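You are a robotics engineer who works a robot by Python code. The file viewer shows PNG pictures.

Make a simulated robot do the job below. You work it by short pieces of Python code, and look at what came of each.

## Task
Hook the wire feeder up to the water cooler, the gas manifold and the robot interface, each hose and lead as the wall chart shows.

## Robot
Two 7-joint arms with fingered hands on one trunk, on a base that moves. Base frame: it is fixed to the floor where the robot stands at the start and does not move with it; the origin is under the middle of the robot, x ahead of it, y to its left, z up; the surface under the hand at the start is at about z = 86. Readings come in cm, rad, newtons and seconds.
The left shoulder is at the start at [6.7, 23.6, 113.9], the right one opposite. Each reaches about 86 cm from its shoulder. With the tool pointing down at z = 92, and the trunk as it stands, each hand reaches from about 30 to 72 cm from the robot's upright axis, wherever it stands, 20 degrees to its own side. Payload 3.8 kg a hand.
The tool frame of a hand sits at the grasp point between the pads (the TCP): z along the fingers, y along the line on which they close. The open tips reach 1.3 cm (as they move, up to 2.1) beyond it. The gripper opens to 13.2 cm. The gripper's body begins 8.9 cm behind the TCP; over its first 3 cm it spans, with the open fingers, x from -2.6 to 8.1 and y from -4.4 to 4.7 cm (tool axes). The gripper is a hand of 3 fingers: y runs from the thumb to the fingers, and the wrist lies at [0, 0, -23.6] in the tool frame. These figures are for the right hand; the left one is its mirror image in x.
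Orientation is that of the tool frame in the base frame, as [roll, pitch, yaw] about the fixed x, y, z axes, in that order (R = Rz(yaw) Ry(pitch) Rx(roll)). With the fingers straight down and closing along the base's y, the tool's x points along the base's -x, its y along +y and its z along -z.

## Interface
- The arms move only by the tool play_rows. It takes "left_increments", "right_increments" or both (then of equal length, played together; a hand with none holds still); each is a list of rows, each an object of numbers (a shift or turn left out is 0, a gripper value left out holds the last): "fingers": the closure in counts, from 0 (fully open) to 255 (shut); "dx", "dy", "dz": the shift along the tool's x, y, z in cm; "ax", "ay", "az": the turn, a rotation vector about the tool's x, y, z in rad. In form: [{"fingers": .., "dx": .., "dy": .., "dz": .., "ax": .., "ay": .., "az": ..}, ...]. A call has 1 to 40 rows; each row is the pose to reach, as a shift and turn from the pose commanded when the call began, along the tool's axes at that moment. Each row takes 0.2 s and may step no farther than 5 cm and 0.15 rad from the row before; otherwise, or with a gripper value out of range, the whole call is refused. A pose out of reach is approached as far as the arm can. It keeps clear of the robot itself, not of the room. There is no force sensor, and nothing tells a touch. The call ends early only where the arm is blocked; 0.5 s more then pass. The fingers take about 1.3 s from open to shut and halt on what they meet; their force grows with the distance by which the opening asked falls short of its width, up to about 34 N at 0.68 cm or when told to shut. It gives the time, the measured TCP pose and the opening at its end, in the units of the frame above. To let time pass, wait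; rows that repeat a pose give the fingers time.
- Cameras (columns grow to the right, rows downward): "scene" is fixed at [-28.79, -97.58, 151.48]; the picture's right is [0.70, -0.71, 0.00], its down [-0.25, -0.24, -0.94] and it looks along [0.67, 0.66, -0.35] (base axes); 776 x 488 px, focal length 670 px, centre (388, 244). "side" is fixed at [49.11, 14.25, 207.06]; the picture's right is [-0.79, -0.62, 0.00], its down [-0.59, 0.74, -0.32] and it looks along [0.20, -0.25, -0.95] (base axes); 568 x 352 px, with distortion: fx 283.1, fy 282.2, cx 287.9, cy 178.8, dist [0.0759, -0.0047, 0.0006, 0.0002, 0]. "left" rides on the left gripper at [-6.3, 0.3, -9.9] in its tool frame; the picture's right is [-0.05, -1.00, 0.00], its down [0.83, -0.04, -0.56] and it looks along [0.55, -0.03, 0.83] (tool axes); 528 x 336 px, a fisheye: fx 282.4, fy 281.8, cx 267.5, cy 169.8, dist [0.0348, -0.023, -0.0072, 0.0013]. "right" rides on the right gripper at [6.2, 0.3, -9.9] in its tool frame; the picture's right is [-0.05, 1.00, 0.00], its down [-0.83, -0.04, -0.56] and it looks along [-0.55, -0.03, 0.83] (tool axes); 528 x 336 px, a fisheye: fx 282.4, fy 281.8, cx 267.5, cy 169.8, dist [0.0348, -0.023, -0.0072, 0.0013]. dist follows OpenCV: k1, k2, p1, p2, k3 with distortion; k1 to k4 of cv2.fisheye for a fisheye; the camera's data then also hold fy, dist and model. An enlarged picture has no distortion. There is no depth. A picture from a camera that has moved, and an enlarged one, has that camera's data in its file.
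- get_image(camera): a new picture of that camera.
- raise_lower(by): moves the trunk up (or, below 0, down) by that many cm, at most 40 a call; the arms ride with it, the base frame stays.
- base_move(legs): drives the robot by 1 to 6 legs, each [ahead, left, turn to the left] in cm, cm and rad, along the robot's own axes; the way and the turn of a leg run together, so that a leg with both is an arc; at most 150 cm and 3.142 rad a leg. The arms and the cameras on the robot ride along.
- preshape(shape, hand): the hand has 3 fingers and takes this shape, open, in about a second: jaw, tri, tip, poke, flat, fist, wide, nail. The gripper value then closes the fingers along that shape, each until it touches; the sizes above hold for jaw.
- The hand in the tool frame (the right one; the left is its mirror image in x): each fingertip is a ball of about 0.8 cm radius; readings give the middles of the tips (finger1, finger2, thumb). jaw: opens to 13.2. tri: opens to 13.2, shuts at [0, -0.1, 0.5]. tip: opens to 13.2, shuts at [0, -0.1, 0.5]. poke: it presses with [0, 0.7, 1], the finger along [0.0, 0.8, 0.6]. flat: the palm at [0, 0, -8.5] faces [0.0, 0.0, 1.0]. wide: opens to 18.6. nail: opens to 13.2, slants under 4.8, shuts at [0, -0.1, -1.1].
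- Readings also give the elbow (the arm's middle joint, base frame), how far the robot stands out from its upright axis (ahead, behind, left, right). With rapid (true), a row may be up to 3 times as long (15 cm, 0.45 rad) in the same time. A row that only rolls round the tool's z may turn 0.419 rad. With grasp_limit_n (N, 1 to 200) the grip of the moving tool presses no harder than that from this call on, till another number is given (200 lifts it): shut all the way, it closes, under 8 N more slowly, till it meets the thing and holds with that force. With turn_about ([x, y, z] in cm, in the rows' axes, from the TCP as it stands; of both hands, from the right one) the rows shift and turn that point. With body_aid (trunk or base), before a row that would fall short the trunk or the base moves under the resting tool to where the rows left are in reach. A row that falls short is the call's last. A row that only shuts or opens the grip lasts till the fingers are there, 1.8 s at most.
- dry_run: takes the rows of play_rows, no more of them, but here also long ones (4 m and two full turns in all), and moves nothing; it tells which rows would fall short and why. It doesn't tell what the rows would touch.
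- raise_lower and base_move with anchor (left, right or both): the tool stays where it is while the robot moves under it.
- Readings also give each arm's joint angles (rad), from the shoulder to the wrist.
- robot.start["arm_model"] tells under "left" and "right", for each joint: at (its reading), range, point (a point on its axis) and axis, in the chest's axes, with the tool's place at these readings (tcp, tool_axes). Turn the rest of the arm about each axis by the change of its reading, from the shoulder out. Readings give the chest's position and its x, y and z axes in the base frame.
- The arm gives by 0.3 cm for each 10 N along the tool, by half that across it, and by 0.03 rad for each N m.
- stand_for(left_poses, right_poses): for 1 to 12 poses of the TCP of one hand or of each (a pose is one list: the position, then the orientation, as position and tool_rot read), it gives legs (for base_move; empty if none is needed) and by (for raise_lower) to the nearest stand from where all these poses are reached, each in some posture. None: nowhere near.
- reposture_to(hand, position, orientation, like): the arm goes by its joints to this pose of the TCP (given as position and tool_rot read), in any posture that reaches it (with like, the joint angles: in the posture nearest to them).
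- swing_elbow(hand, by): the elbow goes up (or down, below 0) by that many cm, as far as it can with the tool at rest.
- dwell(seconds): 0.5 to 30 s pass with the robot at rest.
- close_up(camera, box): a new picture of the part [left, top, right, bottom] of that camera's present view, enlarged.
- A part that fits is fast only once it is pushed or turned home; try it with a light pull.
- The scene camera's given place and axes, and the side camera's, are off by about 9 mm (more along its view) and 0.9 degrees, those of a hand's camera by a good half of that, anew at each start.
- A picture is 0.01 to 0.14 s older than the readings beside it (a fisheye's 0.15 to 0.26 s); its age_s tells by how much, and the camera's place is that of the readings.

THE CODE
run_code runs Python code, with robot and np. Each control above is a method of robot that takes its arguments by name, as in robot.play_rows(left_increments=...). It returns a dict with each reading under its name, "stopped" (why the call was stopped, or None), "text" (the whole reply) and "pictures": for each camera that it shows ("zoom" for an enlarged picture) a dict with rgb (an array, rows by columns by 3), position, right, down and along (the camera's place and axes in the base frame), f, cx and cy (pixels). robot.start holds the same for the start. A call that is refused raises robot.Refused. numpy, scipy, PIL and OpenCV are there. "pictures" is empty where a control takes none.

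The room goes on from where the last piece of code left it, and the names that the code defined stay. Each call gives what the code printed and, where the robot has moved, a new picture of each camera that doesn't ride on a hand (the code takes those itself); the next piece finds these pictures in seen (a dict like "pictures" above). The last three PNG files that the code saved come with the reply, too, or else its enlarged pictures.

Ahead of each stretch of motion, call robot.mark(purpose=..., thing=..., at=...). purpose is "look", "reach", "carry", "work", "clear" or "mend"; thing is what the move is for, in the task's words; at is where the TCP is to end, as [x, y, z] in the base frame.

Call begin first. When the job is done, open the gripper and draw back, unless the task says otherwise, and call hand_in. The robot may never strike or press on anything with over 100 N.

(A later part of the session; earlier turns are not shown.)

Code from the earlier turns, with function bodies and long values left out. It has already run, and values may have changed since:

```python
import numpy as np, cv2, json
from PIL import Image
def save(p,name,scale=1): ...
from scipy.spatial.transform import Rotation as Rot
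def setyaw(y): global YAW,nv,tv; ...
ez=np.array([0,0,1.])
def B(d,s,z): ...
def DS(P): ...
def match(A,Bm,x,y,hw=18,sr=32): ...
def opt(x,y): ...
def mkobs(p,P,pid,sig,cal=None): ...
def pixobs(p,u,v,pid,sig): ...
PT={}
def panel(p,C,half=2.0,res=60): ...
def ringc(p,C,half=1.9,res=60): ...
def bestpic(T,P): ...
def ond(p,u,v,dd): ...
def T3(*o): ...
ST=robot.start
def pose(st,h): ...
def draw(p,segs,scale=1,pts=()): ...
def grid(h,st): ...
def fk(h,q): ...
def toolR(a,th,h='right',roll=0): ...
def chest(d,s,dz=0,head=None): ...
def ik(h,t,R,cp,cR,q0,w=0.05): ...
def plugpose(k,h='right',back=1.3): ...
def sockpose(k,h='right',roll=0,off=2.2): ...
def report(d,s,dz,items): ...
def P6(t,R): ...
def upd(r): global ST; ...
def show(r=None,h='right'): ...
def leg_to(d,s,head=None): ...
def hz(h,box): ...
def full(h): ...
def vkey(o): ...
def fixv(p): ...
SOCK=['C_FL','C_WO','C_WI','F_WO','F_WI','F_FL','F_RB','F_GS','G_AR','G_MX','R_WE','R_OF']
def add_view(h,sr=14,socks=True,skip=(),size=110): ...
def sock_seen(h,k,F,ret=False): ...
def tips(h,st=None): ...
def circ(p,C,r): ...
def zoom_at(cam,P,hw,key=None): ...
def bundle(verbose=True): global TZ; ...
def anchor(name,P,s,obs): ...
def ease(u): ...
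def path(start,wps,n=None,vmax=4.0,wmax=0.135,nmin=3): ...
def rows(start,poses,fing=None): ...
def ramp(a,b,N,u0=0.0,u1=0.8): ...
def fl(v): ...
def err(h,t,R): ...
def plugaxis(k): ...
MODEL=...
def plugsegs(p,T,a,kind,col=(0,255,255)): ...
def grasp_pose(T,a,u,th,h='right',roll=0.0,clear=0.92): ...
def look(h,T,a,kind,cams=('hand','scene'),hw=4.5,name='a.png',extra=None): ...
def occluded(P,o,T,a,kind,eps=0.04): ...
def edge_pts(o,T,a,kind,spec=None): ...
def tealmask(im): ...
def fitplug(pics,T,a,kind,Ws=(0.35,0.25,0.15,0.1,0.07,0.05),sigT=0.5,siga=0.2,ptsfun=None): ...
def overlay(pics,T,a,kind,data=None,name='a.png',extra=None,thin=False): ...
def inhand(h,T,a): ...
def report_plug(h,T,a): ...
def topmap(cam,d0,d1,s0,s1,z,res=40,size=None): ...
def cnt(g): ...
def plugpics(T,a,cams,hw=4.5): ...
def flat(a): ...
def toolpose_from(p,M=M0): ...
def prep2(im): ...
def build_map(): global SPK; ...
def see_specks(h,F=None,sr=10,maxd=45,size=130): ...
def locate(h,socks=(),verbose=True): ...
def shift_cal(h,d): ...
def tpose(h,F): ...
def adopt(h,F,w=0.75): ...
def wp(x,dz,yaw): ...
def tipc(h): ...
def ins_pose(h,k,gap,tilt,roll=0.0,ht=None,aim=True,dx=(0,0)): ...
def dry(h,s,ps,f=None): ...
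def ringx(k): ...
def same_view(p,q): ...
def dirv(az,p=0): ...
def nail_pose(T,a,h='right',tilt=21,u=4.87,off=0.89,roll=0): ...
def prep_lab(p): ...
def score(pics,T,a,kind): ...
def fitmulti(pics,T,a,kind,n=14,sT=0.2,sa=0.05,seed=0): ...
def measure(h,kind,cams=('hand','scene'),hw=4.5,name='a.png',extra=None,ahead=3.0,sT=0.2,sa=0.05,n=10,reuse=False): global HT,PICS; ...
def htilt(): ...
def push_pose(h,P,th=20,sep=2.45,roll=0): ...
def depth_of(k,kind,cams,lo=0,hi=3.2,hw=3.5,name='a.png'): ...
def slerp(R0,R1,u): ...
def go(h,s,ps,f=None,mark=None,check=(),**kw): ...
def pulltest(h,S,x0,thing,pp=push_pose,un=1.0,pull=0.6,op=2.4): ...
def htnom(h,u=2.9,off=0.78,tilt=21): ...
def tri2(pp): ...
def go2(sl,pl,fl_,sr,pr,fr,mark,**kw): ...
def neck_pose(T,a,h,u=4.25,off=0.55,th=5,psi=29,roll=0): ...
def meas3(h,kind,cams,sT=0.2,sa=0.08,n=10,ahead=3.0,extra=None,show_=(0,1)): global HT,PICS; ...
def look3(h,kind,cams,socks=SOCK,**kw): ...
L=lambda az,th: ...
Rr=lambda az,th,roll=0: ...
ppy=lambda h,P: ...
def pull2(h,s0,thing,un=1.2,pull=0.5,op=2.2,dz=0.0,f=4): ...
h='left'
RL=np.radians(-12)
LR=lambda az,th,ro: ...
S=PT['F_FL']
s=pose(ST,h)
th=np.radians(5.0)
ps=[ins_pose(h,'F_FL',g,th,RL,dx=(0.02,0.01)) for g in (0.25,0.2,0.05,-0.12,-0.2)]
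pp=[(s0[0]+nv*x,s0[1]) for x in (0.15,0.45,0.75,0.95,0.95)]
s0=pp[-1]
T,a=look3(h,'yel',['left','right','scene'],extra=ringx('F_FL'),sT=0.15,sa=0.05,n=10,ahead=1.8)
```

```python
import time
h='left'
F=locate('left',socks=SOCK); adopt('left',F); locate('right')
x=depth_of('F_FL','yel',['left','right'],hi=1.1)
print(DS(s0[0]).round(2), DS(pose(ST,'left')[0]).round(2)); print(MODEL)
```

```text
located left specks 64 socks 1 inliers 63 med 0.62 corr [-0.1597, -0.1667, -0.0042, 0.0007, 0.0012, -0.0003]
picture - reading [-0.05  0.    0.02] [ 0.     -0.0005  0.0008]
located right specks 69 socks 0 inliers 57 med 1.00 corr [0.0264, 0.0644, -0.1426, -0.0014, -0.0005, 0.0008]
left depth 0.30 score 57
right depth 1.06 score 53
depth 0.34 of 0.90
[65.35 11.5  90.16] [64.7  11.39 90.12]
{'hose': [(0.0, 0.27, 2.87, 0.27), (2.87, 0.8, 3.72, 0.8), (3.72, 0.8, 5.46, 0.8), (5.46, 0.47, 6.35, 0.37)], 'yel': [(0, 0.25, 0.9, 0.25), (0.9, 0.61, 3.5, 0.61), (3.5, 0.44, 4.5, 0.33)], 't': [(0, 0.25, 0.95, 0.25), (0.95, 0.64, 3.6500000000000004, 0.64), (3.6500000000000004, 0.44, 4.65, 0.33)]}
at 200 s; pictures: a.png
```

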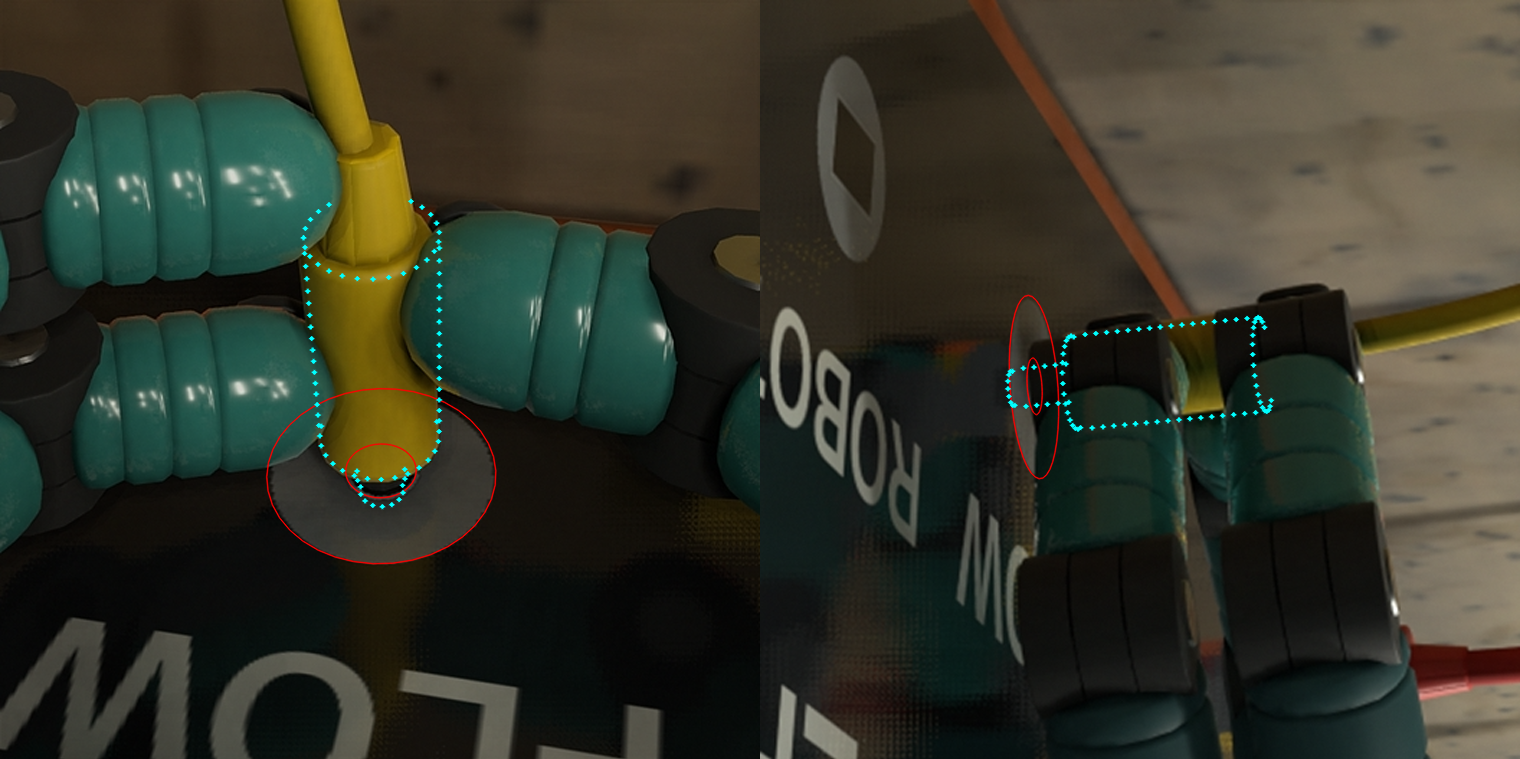

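```python
print(err('left',*s0)); print(ST['left_finger_gap'],ST['left_fingertips'])
t,R=pose(ST,'left')
for zz in (-8.5,-13.8,-16,-18,-20): print(zz, DS(t+R@np.array([0,0,zz])).round(2))
print([DS(x).round(2) for x in tips('left')])
p1=zoom_at('scene',B(65,11.7,100),22); p2=zoom_at('side',B(65,11.7,104),18); p3=full('right')
ims=[np.array(Image.fromarray(p['rgb']).resize((776,488))) for p in (p1,p2,p3)]
save(np.vstack([np.hstack(ims[:2]),np.hstack([ims[2],np.array(Image.fromarray(full('left')['rgb']).resize((776,488)))])]),'a.png')
```

```text
([-0.65, -0.11, -0.04], [0.003, -0.0024, -0.0036])
0.55 [[-1.17, 1.18, -1.16], [1.17, 1.02, -1.08], [-0.04, -1.2, -1.21]]
-8.5 [63.95 13.19 98.4 ]
-13.8 [ 63.48  14.31 103.55]
-16 [ 63.29  14.78 105.7 ]
-18 [ 63.11  15.21 107.64]
-20 [ 62.93  15.63 109.59]
[array([63.33, 10.57, 91.37]), array([65.67, 10.54, 91.51]), array([64.66, 12.82, 91.05])]
at 200 s; pictures: a.png
```

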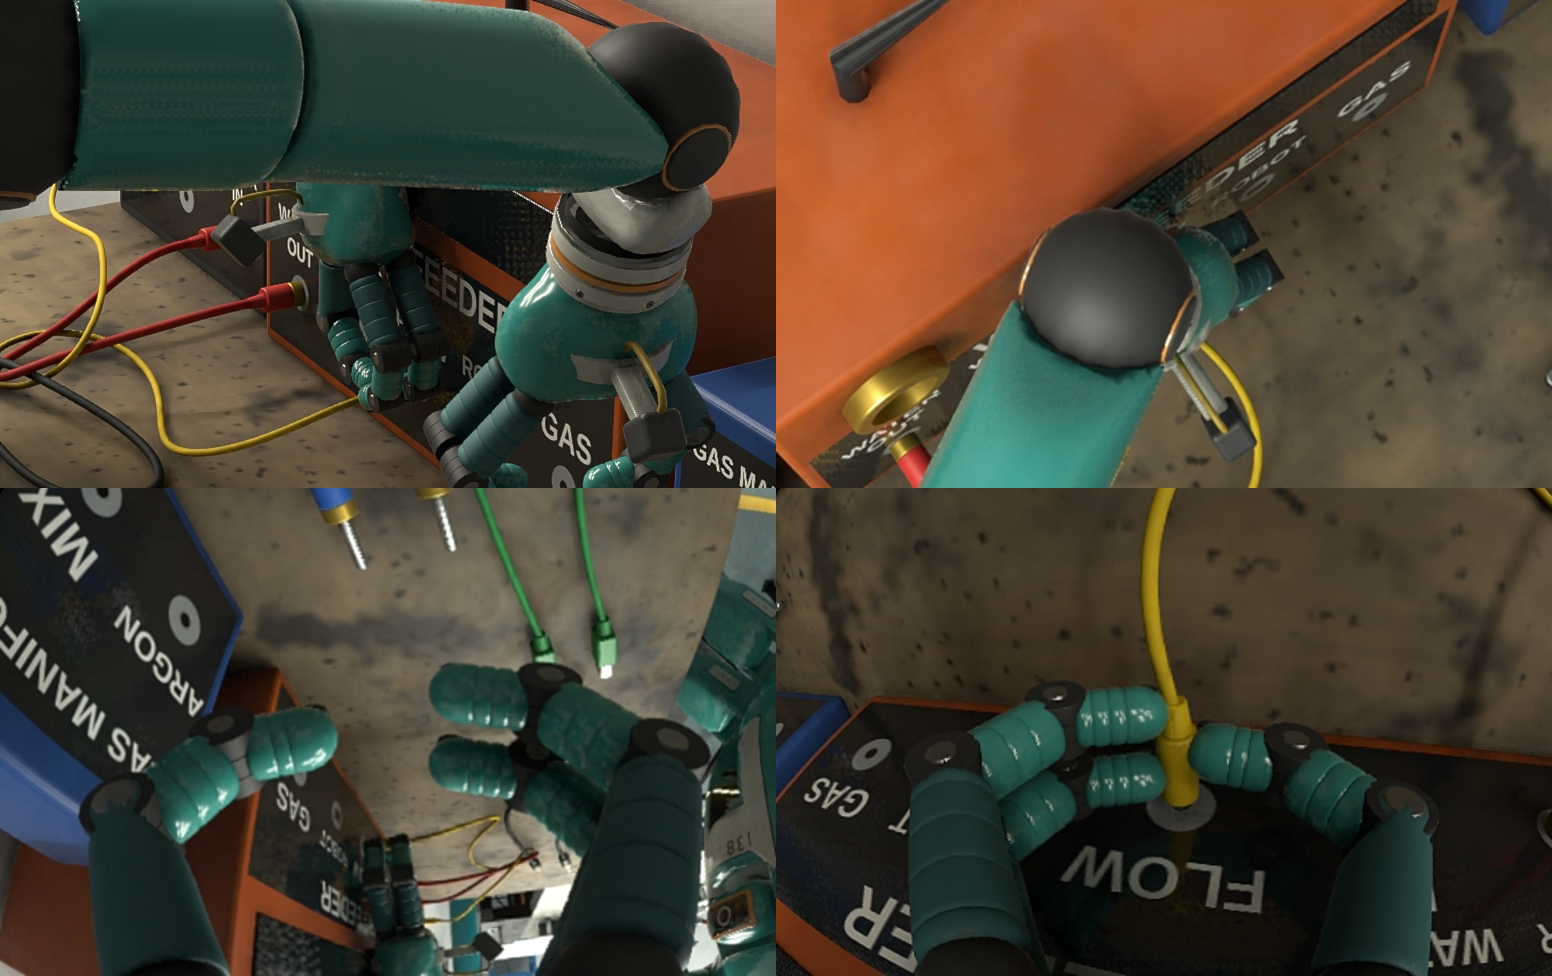

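```python
h='left'; S=PT['F_FL']
def lean(s,C,ang,sh):
    Q=Rot.from_rotvec(-tv*np.radians(ang)).as_matrix(); return (C+Q@(s[0]-C)+sh,Q@s[1])
C=S-nv*1.0+nv*0.6
ps=[lean(s0,C,1.8*u,nv*0.45*u) for u in (0.35,0.7,1,1)]
print(DS(ps[-1][0]+ps[-1][1]@np.array([0,0,-13.8])))
r=go(h,s0,ps,mark=('work','yellow lead: press plug home in feeder FLOW'))
s0=ps[-1]
```

```text
[ 64.20358555  14.46006286 103.49548226]
t=200.7 left stopped: None DS [65.12 11.51 90.1 ] gap 0.54 q [ 1.94  0.18 -1.31  0.85 -1.57  1.3   2.56] elbow [ 46.  41. 113.] tips [[-1.17, 1.18, -1.16], [1.17, 1.02, -1.08], [-0.04, -1.2, -1.21]]
([-0.7, 0.01, -0.01], [0.0018, -0.0019, -0.0074])
at 201 s; pictures: scene, side
```

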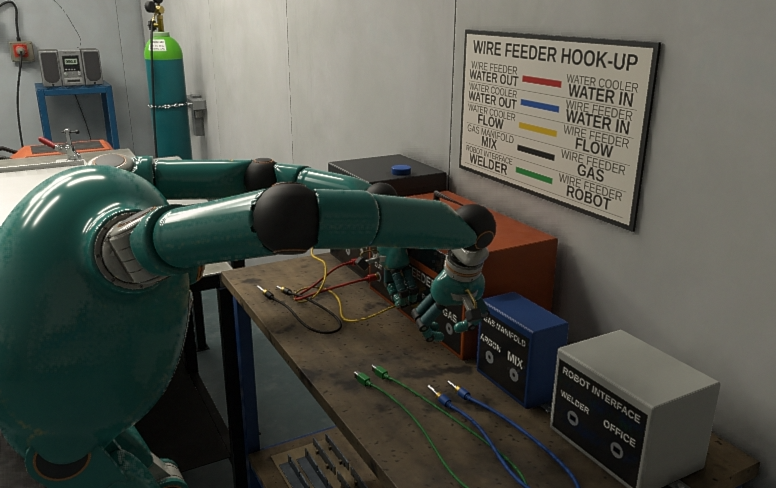

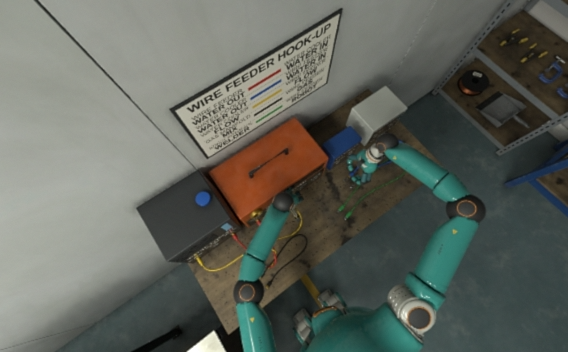

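```python
F=locate('left',socks=SOCK); adopt('left',F); locate('right')
x=depth_of('F_FL','yel',['left','right'],hi=1.0)
print(err('left',*s0),[DS(x).round(2) for x in tips('left')])
```

```text
located left specks 63 socks 1 inliers 62 med 0.65 corr [-0.2932, -0.0468, -0.027, 0.0043, 0.0063, -0.0014]
picture - reading [-0.04 -0.16  0.  ] [0.0054 0.0023 0.0042]
located right specks 68 socks 0 inliers 55 med 0.95 corr [0.0605, 0.0742, -0.1555, -0.0013, -0.0004, 0.0007]
left depth 0.36 score 52
right depth 0.70 score 27
depth 0.48 of 0.90
([-0.73, -0.11, -0.01], [0.0018, -0.0019, -0.0074]) [array([63.68, 10.58, 91.3 ]), array([66.02, 10.54, 91.51]), array([65.03, 12.82, 91.03])]
at 201 s; pictures: a.png
```

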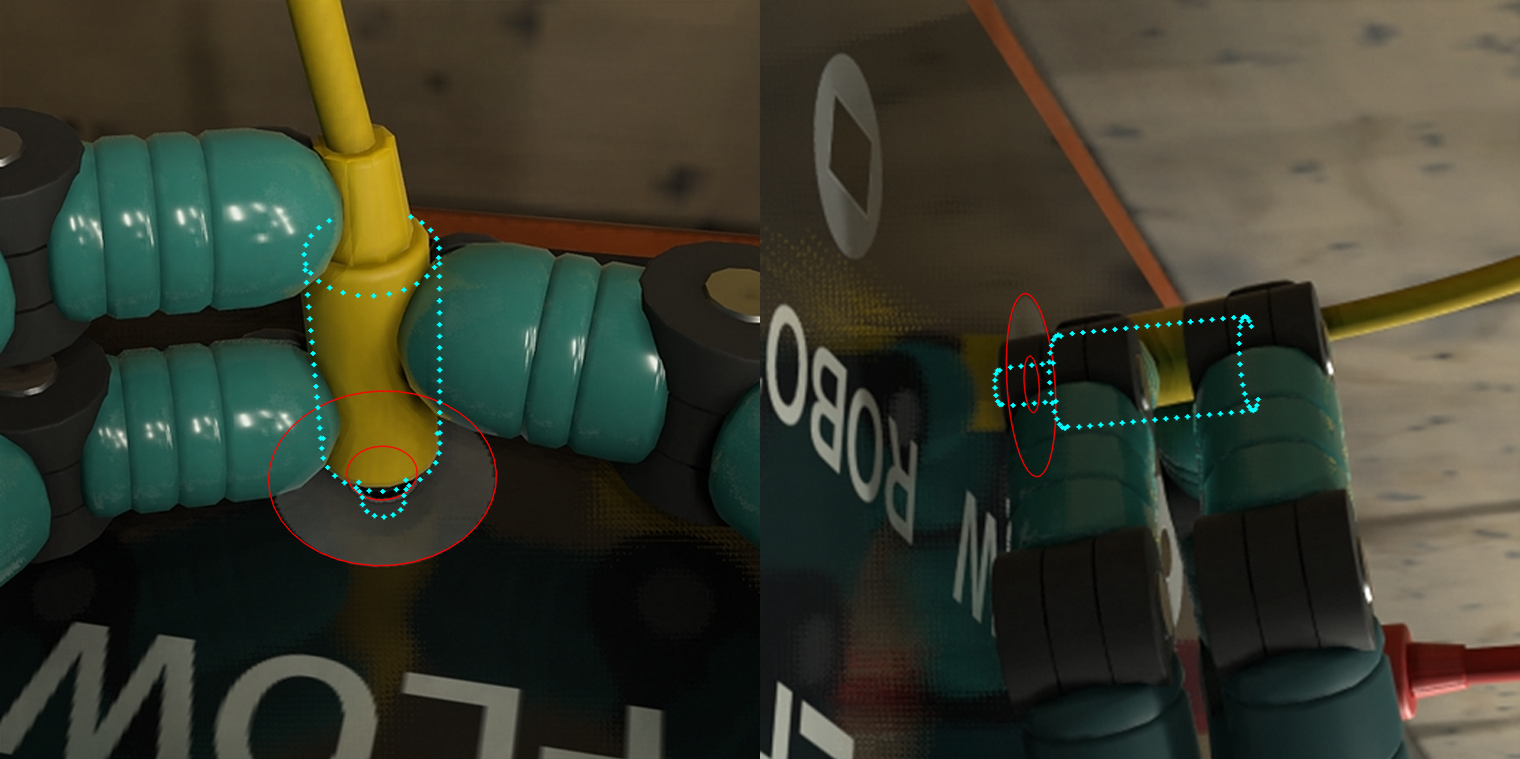

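```python
t,R=pose(ST,'left')
Fr=full('right'); print(DS(Fr['position']).round(1))
W=t+R@np.array([0,0,-13])
p1=zoom_at('right',W+nv*2,7); p2=zoom_at('side',W+nv*2,8)
def ring(pf):
    out=[]
    for zz,rr in((-13.8,3.7),(-10,2.8)):
        out.append(([t+R@np.array([rr*np.cos(w),rr*np.sin(w),zz]) for w in np.linspace(0,2*np.pi,40)],(255,0,0)))
    out.append(([B(67.34,s,103.5) for s in np.linspace(5,22,10)],(0,255,0)))
    return out
ims=[]
for p in(p1,p2):
    pf=fixv(p); im=draw(pf,ring(pf),760/p['rgb'].shape[0],[]); 
    im=np.clip((im/255.)**0.6*255,0,255).astype(np.uint8)
    if im.shape[1]>850: x0=(im.shape[1]-850)//2; im=im[:,x0:x0+850]
    ims.append(im[:758])
save(np.hstack(ims),'a.png')
```

```text
[ 56.8 -24.1 104.4]
at 201 s; pictures: a.png
```

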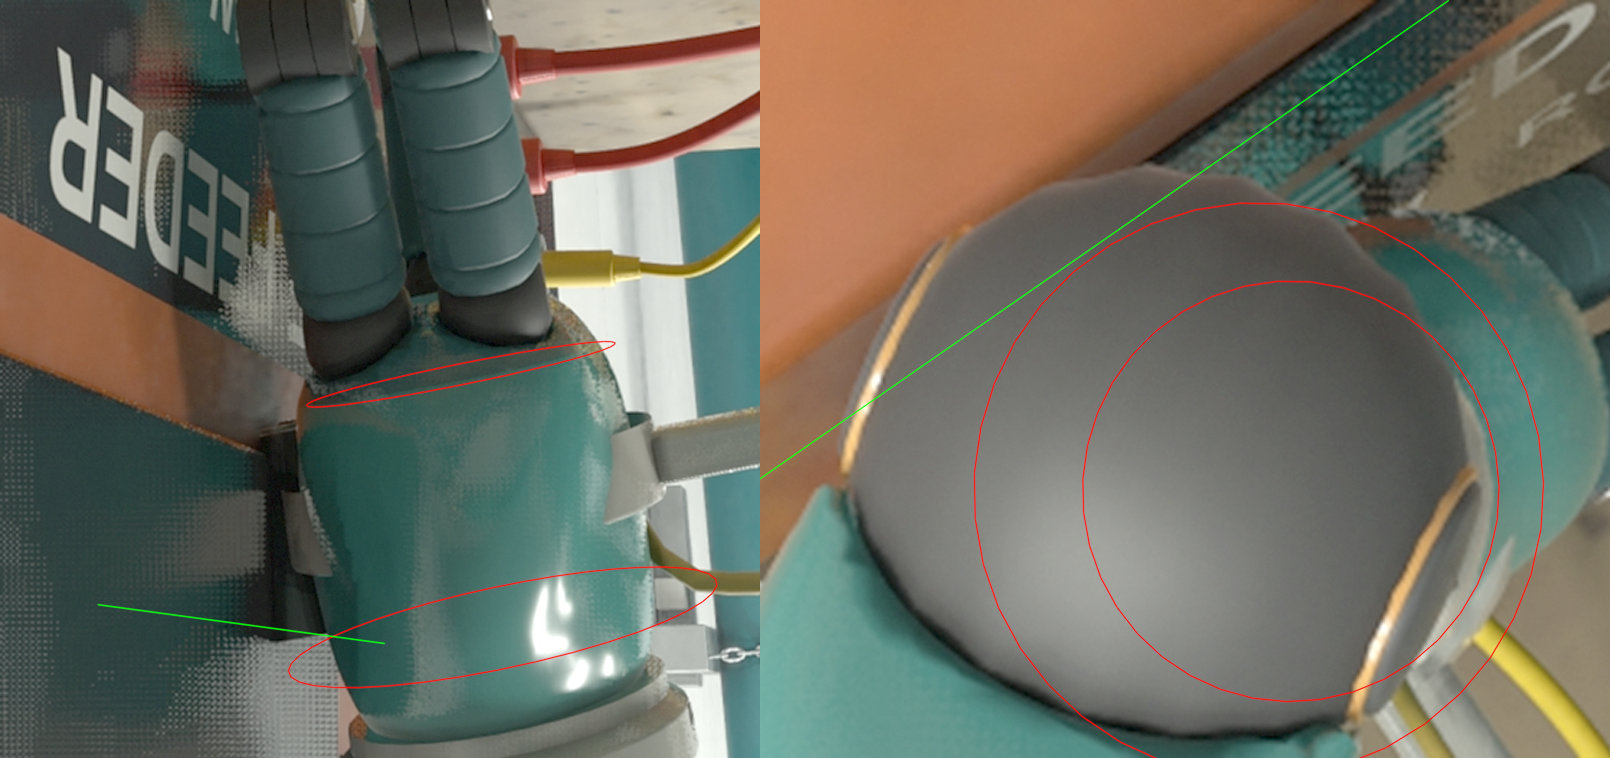

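```python
h='left'
up=ez*0.22+tv*0.05
ps=[(s0[0]+up*0.6,s0[1]),(s0[0]+up,s0[1]),(s0[0]+up,s0[1]),(s0[0]+up-nv*0.3,s0[1]),(s0[0]+up-nv*0.55,s0[1])]
r=go(h,s0,ps,mark=('work','yellow lead: straighten plug in feeder FLOW'))
s0=ps[-1]
```

```text
t=201.9 left stopped: None DS [65.07 11.69 90.28] gap 0.48 q [ 1.94  0.19 -1.31  0.88 -1.57  1.3   2.58] elbow [ 46.  42. 114.] tips [[-1.16, 1.01, -1.2], [1.2, 0.96, -1.0], [-0.04, -1.2, -1.21]]
([-0.21, 0.15, -0.05], [-0.0004, -0.0048, -0.0047])
at 202 s; pictures: scene, side
```

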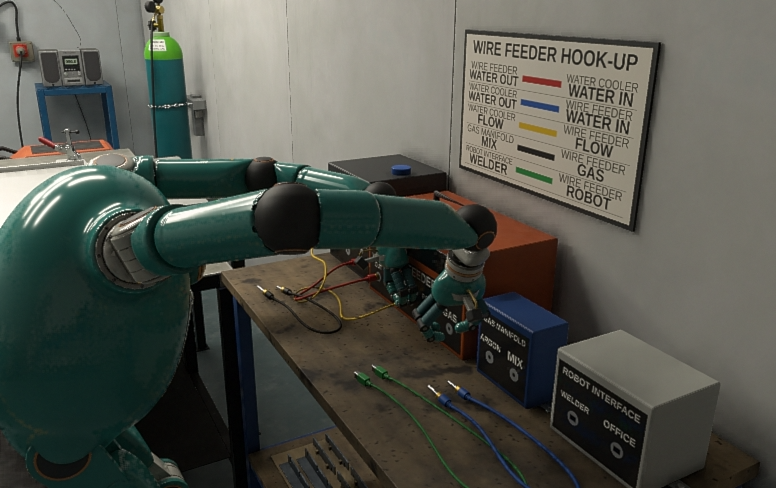

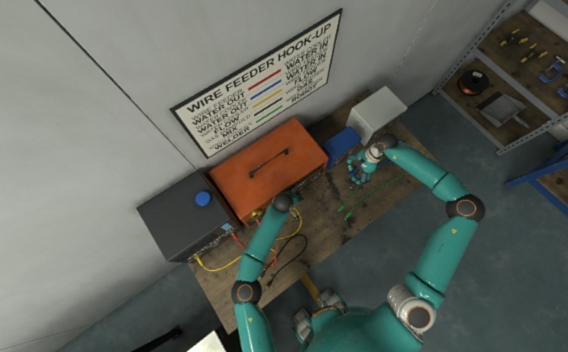

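```python
F=locate('left',socks=SOCK); adopt('left',F); locate('right')
x=depth_of('F_FL','yel',['left','right'],hi=0.6)
print(err('left',*s0),[DS(x).round(2) for x in tips('left')])
```

```text
located left specks 63 socks 1 inliers 63 med 0.64 corr [-0.214, 0.0137, -0.0439, 0.0029, 0.0017, 0.0005]
picture - reading [ 0.03 -0.25 -0.  ] [ 0.003  -0.0003 -0.0009]
located right specks 68 socks 0 inliers 55 med 0.97 corr [-0.0247, 0.0715, -0.0966, -0.0023, 0.0007, 0.0012]
left depth 0.56 score 51
right depth 0.42 score 49
depth 0.58 of 0.90
([-0.18, -0.04, -0.06], [-0.0004, -0.0048, -0.0047]) [array([63.7 , 10.87, 91.49]), array([66.06, 10.7 , 91.61]), array([65.03, 12.94, 91.2 ])]
at 202 s; pictures: a.png
```

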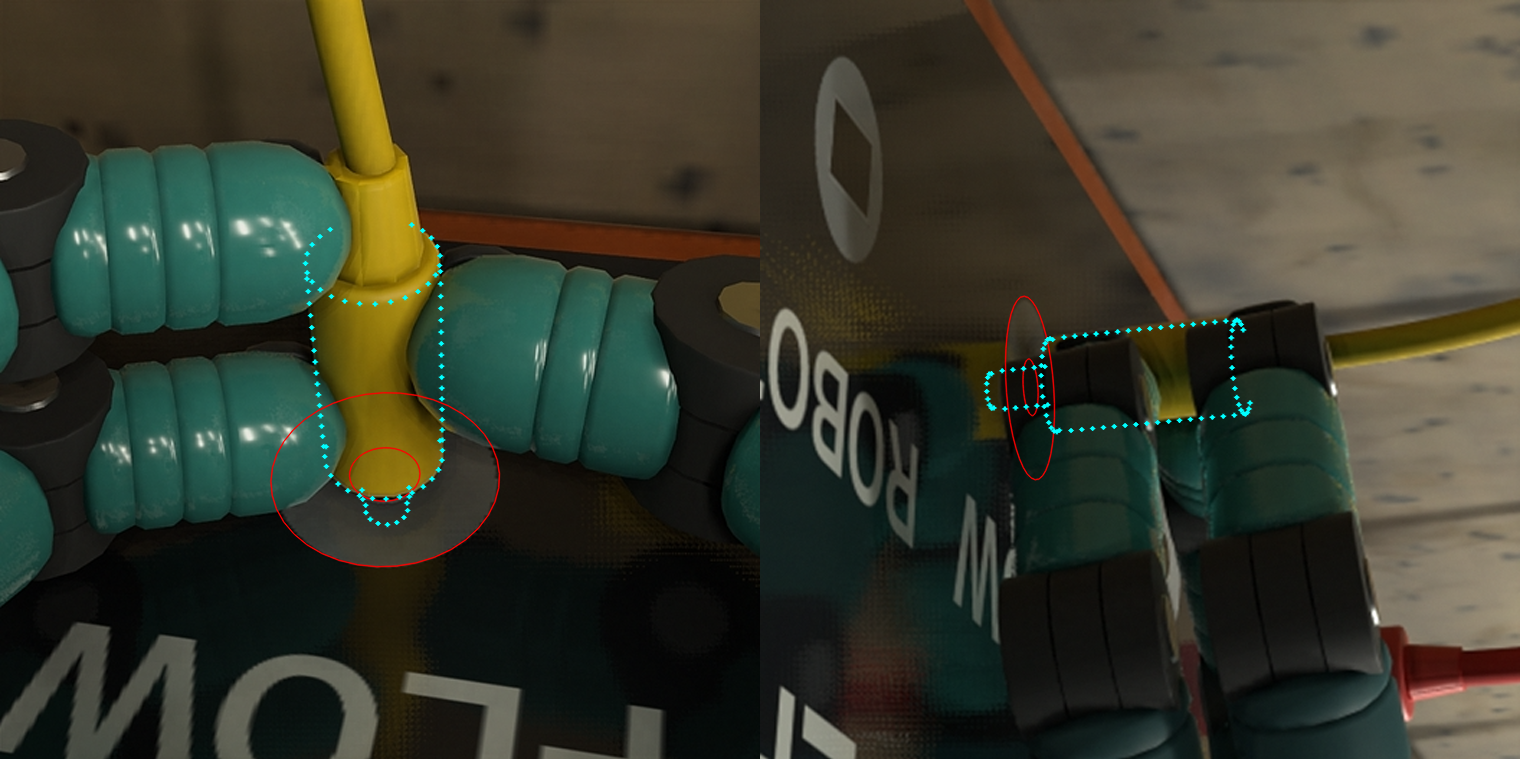

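```python
h='left'; S=PT['F_FL']
g=nail_pose(S+nv*0.5,nv,h,9,3.2,0.0,RL); g=(g[0]+tv*0.08+ez*0.05,g[1])
print(DS(g[0]-s0[0]).round(2),DS(Rot.from_matrix(g[1]@s0[1].T).as_rotvec()).round(3))
s1=(s0[0]-nv*0.15,s0[1])
ps=[s1,s1]+path(s1,[g],n=3)+[g]
r=go(h,s0,ps,[cnt(1.9)]*6,mark=('reach','yellow plug: firmer grip to press it home'),grasp_limit_n=25)
s0=g
```

```text
[-0.47 -0.11 -0.39] [-0.005 -0.018  0.102]
t=203.2 left stopped: None DS [64.78 11.52 89.86] gap 1.97 q [ 1.94  0.22 -1.34  0.97 -1.62  1.27  2.75] elbow [ 46.  42. 114.] tips [[-1.25, 1.81, -1.04], [1.25, 1.81, -1.13], [0.03, -1.85, -1.25]]
([-0.02, 0.08, -0.09], [-0.0043, -0.0075, -0.0016])
at 203 s; pictures: scene, side
```

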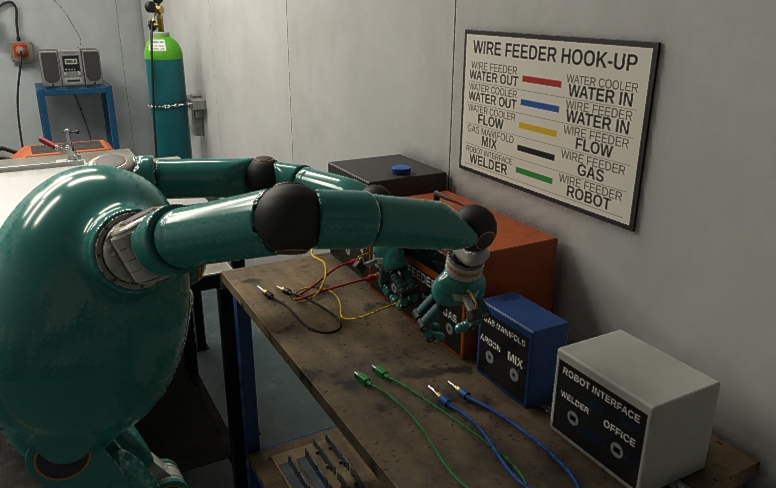

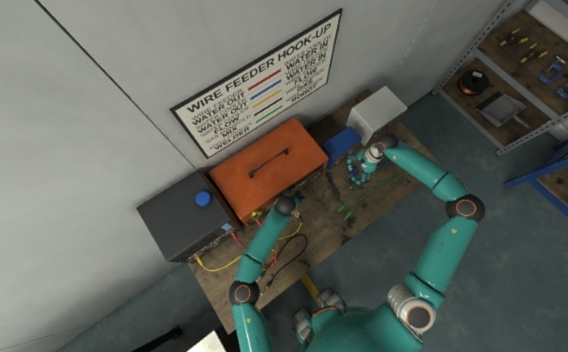

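```python
F=locate('left',socks=SOCK); adopt('left',F); locate('right')
x=depth_of('F_FL','yel',['left','right'],hi=1.0)
print(err('left',*s0),[DS(x).round(2) for x in tips('left')])
```

```text
located left specks 41 socks 0 inliers 40 med 0.69 corr [0.0589, 0.0596, -0.0513, 0.0086, -0.0132, 0.0193]
picture - reading [ 0.04 -0.08  0.12] [ 0.003   0.0023 -0.0249]
located right specks 66 socks 0 inliers 51 med 1.03 corr [-0.0111, 0.036, -0.1052, -0.0022, 0.0002, 0.0015]
left depth 0.56 score 93
right depth 0.74 score 32
depth 0.56 of 0.90
([0.01, 0.02, 0.0], [-0.0043, -0.0075, -0.0016]) [array([63.4 ,  9.86, 91.13]), array([65.85,  9.96, 91.62]), array([64.64, 13.53, 90.76])]
at 203 s; pictures: a.png
```

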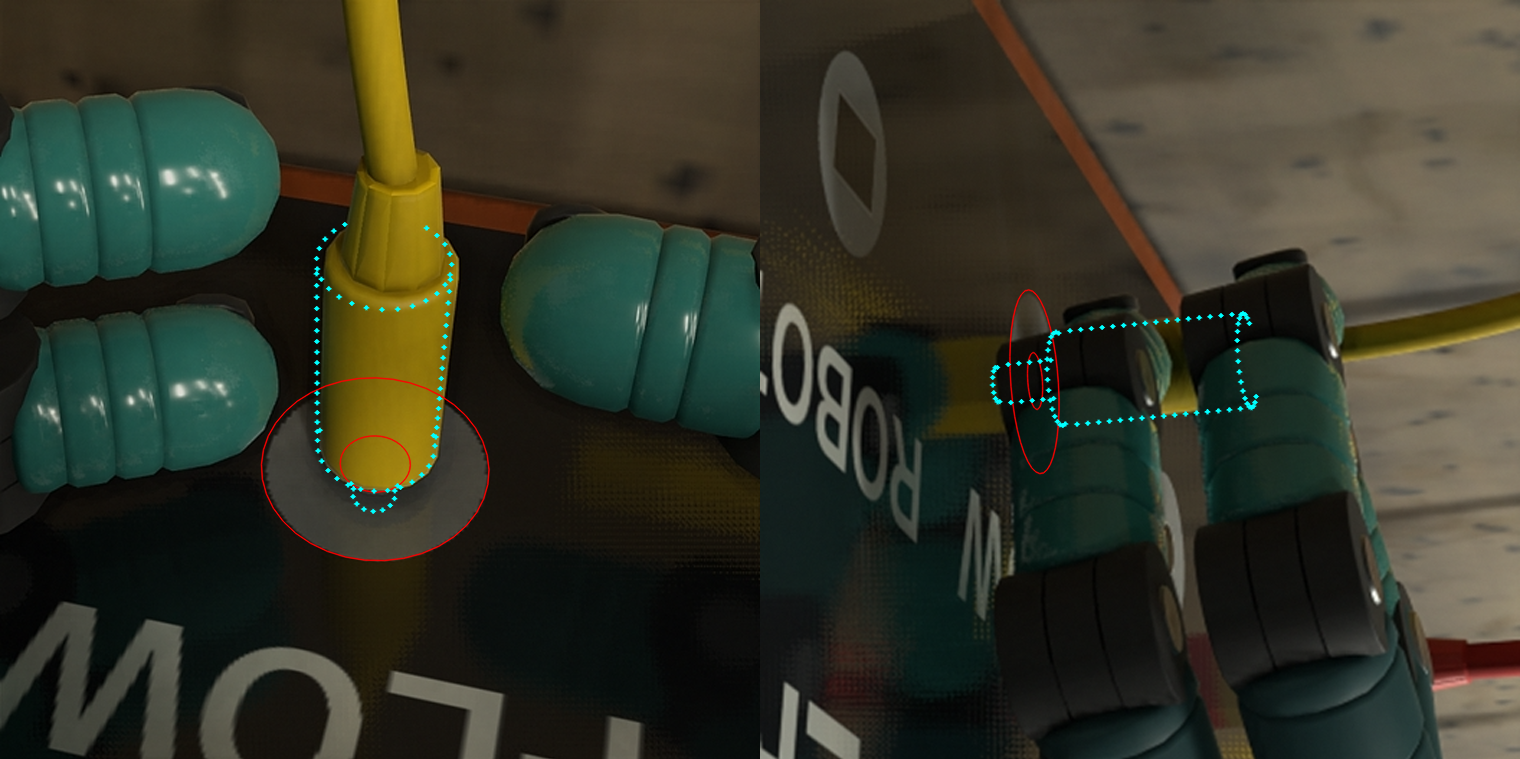

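```python
h='left'
r=go(h,s0,[s0],[255],mark=('work','yellow lead: press plug home in feeder FLOW',s0[0]+nv*0.4),grasp_limit_n=26)
print(ST['left_fingertips'])
ps=[(s0[0]+nv*x+tv*0.06*min(1,x/0.6),s0[1]) for x in (0.3,0.6,0.85,1.1,1.1,1.1)]
r=go(h,s0,ps)
s0=ps[-1]
```

```text
t=204.3 left stopped: None DS [64.79 11.48 89.91] gap 0.7 q [ 1.94  0.22 -1.33  0.96 -1.62  1.27  2.75] elbow [ 46.  43. 114.] tips [[-1.14, 0.79, -1.02], [1.21, 1.2, -1.09], [0.06, -1.58, -1.19]]
([-0.01, 0.04, -0.04], [-0.0043, -0.0075, -0.0036])
[[-1.14, 0.79, -1.02], [1.21, 1.2, -1.09], [0.06, -1.58, -1.19]]
t=205.7 left stopped: None DS [65.3  11.48 89.93] gap 0.43 q [ 1.94  0.2  -1.33  0.91 -1.61  1.27  2.71] elbow [ 46.  42. 114.] tips [[-1.17, 0.8, -1.12], [1.19, 1.04, -1.08], [0.03, -1.31, -1.38]]
([-0.6, -0.02, -0.02], [-0.0045, -0.0035, -0.0056])
at 206 s; pictures: scene, side
```

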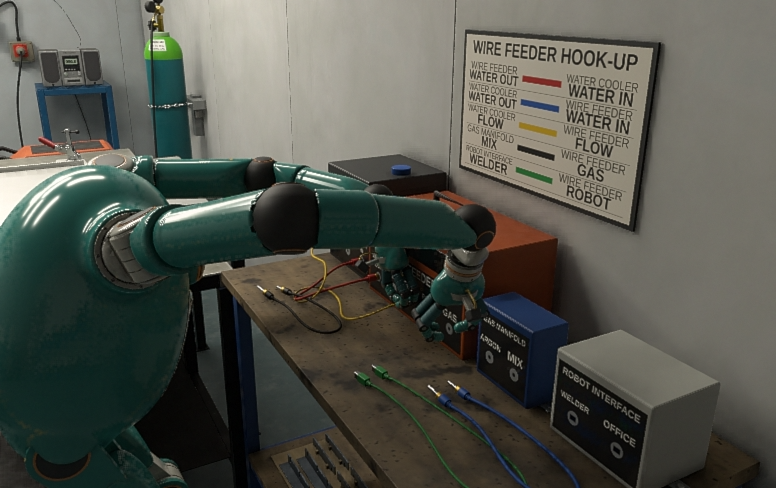

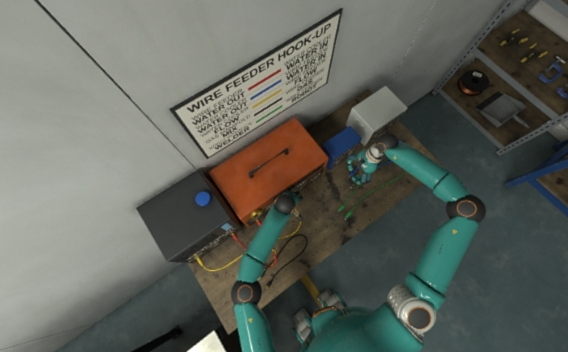

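```python
F=locate('left',socks=SOCK); adopt('left',F); locate('right')
x=depth_of('F_FL','yel',['left','right'],hi=1.0)
print(err('left',*s0),[DS(x).round(2) for x in tips('left')])
```

```text
located left specks 52 socks 1 inliers 51 med 0.67 corr [-0.2213, -0.1468, 0.0516, 0.0003, 0.0015, 0.0]
picture - reading [-0.09 -0.17  0.09] [ 0.0005 -0.0007  0.0008]
located right specks 65 socks 0 inliers 55 med 0.97 corr [-0.0588, -0.1299, -0.2026, -0.0019, 0.0007, 0.0004]
left depth 0.90 score 51
right depth 0.56 score 22
depth 0.90 of 0.90
([-0.67, -0.15, 0.05], [-0.0045, -0.0035, -0.0056]) [array([63.89, 10.77, 91.06]), array([66.22, 10.59, 91.45]), array([65.05, 12.92, 91.05])]
at 206 s; pictures: a.png
```

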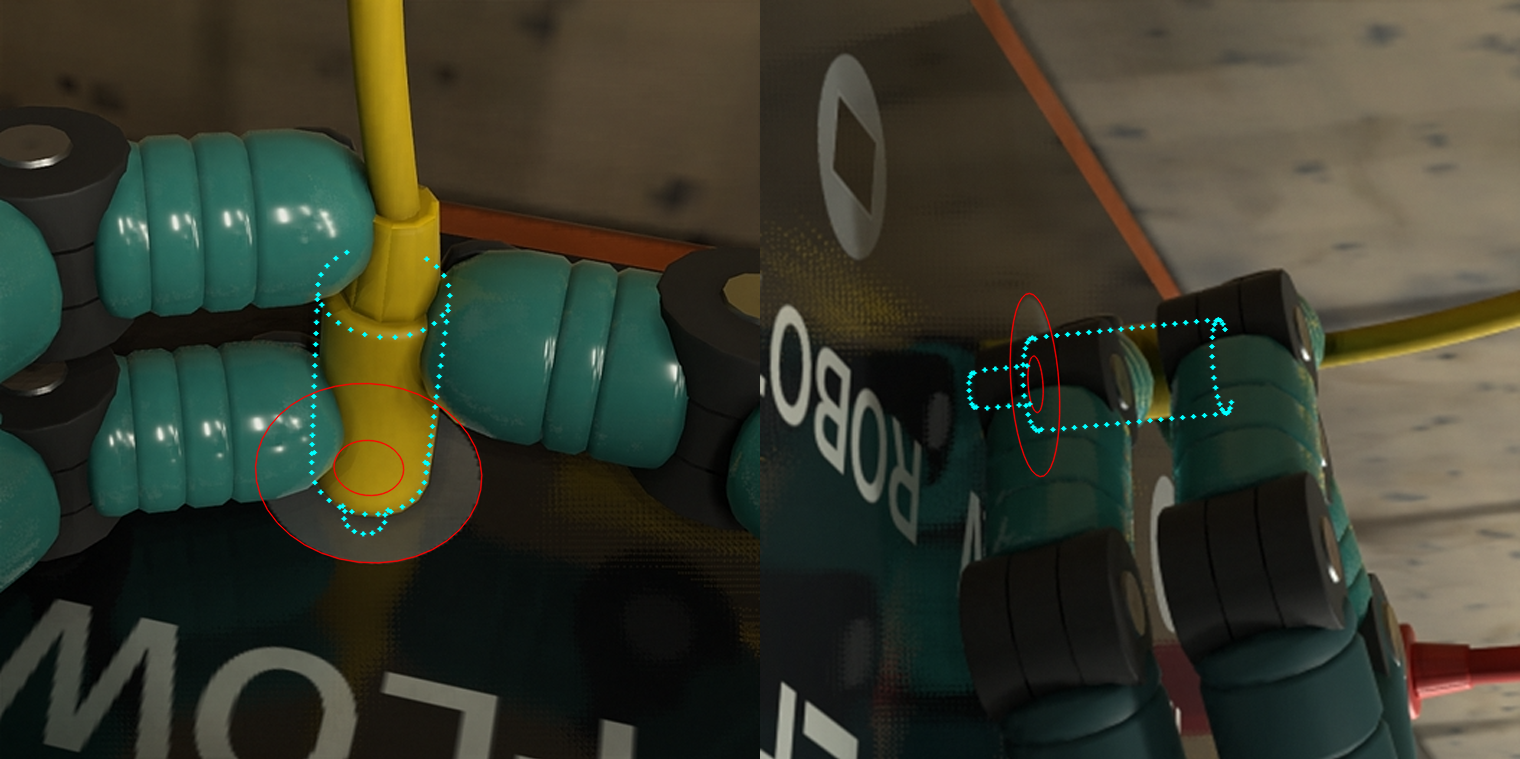

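```python
h='left'
ps=[(s0[0]+nv*x,s0[1]) for x in (0.25,0.25,0.25)]
r=go(h,s0,ps); s0=ps[-1]
lag=-err(h,*s0)[0][0]; print('lag',lag)
s0=pull2(h,s0,'yellow lead in feeder FLOW',un=lag+0.05,pull=0.5,op=2.2,f=4)
```

```text
t=206.4 left stopped: None DS [65.34 11.45 89.93] gap 0.44 q [ 1.94  0.19 -1.33  0.9  -1.61  1.27  2.7 ] elbow [ 46.  42. 114.] tips [[-1.17, 0.8, -1.12], [1.22, 0.94, -1.1], [0.03, -1.31, -1.38]]
([-0.81, -0.05, -0.02], [-0.0045, -0.0035, -0.0076])
lag 0.81
t=207.8 left stopped: None DS [65.14 11.51 90.14] gap 0.44 q [ 1.94  0.22 -1.33  0.96 -1.62  1.26  2.75] elbow [ 46.  43. 114.] tips [[-1.21, 0.79, -0.98], [1.24, 1.08, -1.0], [-0.07, -1.45, -1.17]]
([0.35, 0.01, 0.19], [-0.0061, -0.0126, -0.0029])
t=208.8 left stopped: None DS [64.77 11.66 89.83] gap 2.12 q [ 1.94  0.22 -1.34  0.97 -1.62  1.27  2.75] elbow [ 46.  42. 114.] tips [[-1.23, 1.81, -1.11], [1.18, 1.89, -1.08], [-0.02, -2.05, -1.17]]
([-0.02, 0.17, -0.12], [-0.0043, -0.0075, -0.0016])
at 209 s; pictures: scene, side
```

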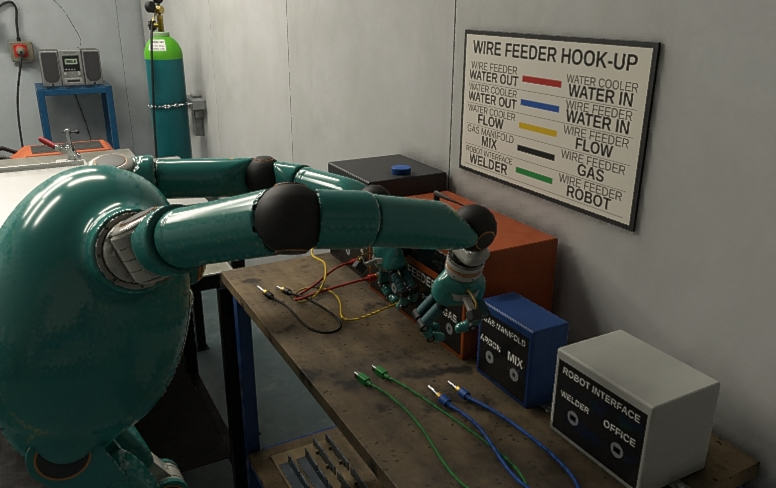

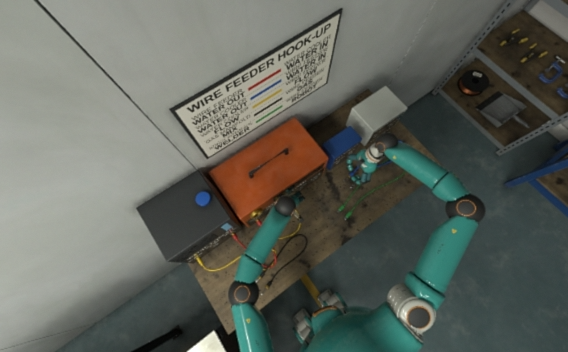

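```python
F=locate('left',socks=SOCK); adopt('left',F); locate('right')
x=depth_of('F_FL','yel',['left','right'],hi=1.1)
print(err('left',*s0),[DS(x).round(2) for x in tips('left')])
```

```text
located left specks 56 socks 1 inliers 54 med 0.57 corr [-0.2464, 0.0211, -0.0274, 0.0005, 0.0017, -0.0005]
picture - reading [-0.02 -0.14  0.12] [ 0.0015  0.0005 -0.0003]
located right specks 64 socks 0 inliers 53 med 1.01 corr [-0.0717, -0.1536, -0.1618, -0.0003, 0.0002, 0.0004]
left depth 0.76 score 67
right depth 0.74 score 33
depth 0.76 of 0.90
([-0.03, 0.06, -0.02], [-0.0043, -0.0075, -0.0016]) [array([63.36,  9.98, 91.18]), array([65.74,  9.97, 91.55]), array([64.55, 13.8 , 90.61])]
at 209 s; pictures: a.png
```

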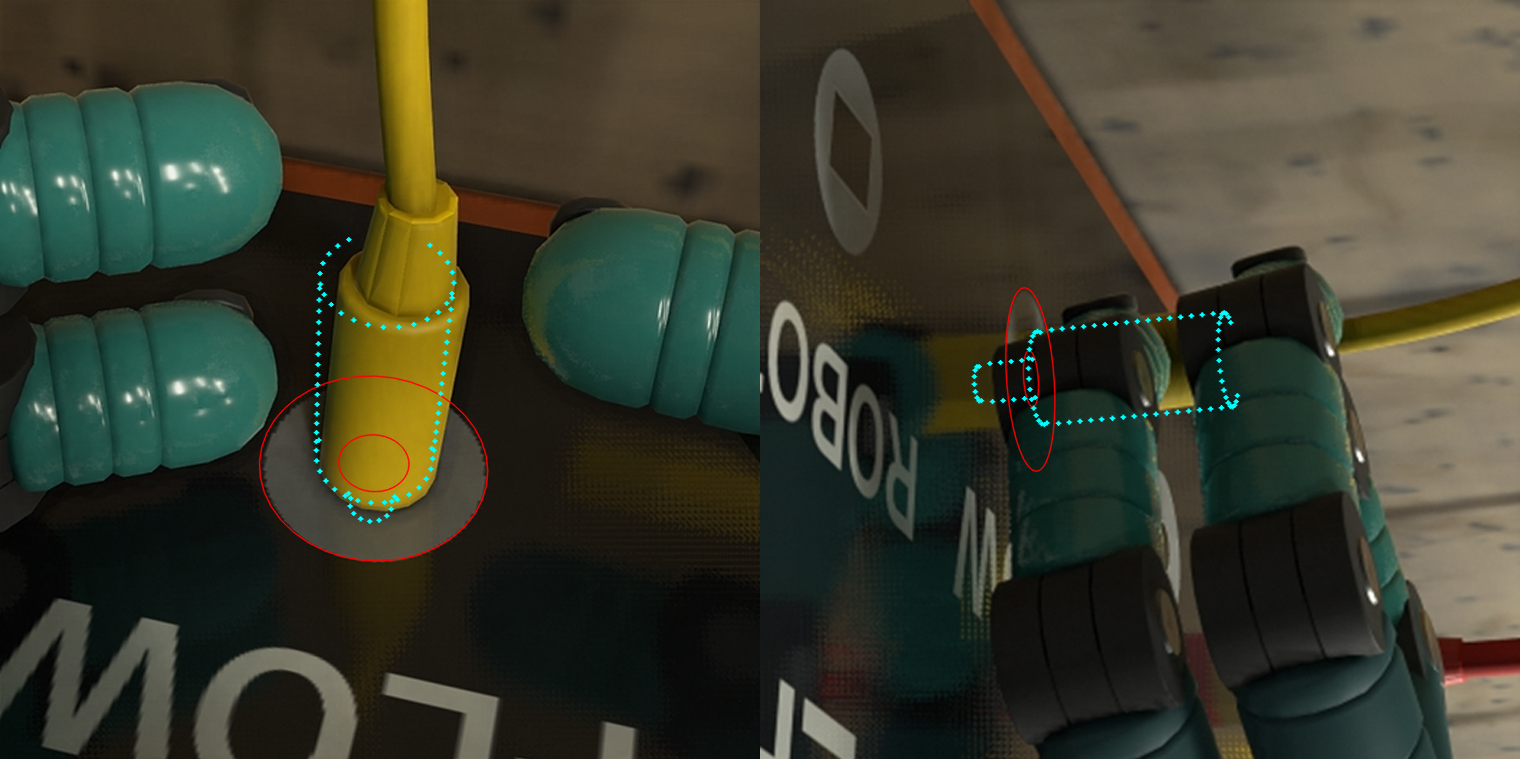

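```python
pics=[zoom_at('left',PT['F_FL']-nv*1.5,3.5)]
best=[]
for x in np.arange(0.7,1.0,0.02):
    for az in np.arange(-7,2,0.5):
        for pt in (-3,-1.5,0,1.5,3):
            a=dirv(az,pt); T=PT['F_FL']+nv*0.3+a*(x-0.3); best.append((score(pics,T,a,'yel'),x,az,pt))
best.sort(reverse=True); print(np.round(best[:6],2))
p=zoom_at('scene',B(50,28,88),22); save(p,'a.png',2)
im=topmap('side',70,37,58,-55,86.5,res=15); save(im,'b.png')
```

```text
[[95.21  0.78 -3.5   0.  ]
 [95.19  0.8  -3.5   0.  ]
 [93.9   0.88 -3.5   1.5 ]
 [93.72  0.8  -3.    0.  ]
 [93.66  0.72 -3.5  -1.5 ]
 [93.58  0.86 -3.5   1.5 ]]
at 209 s; pictures: a.png, b.png
```

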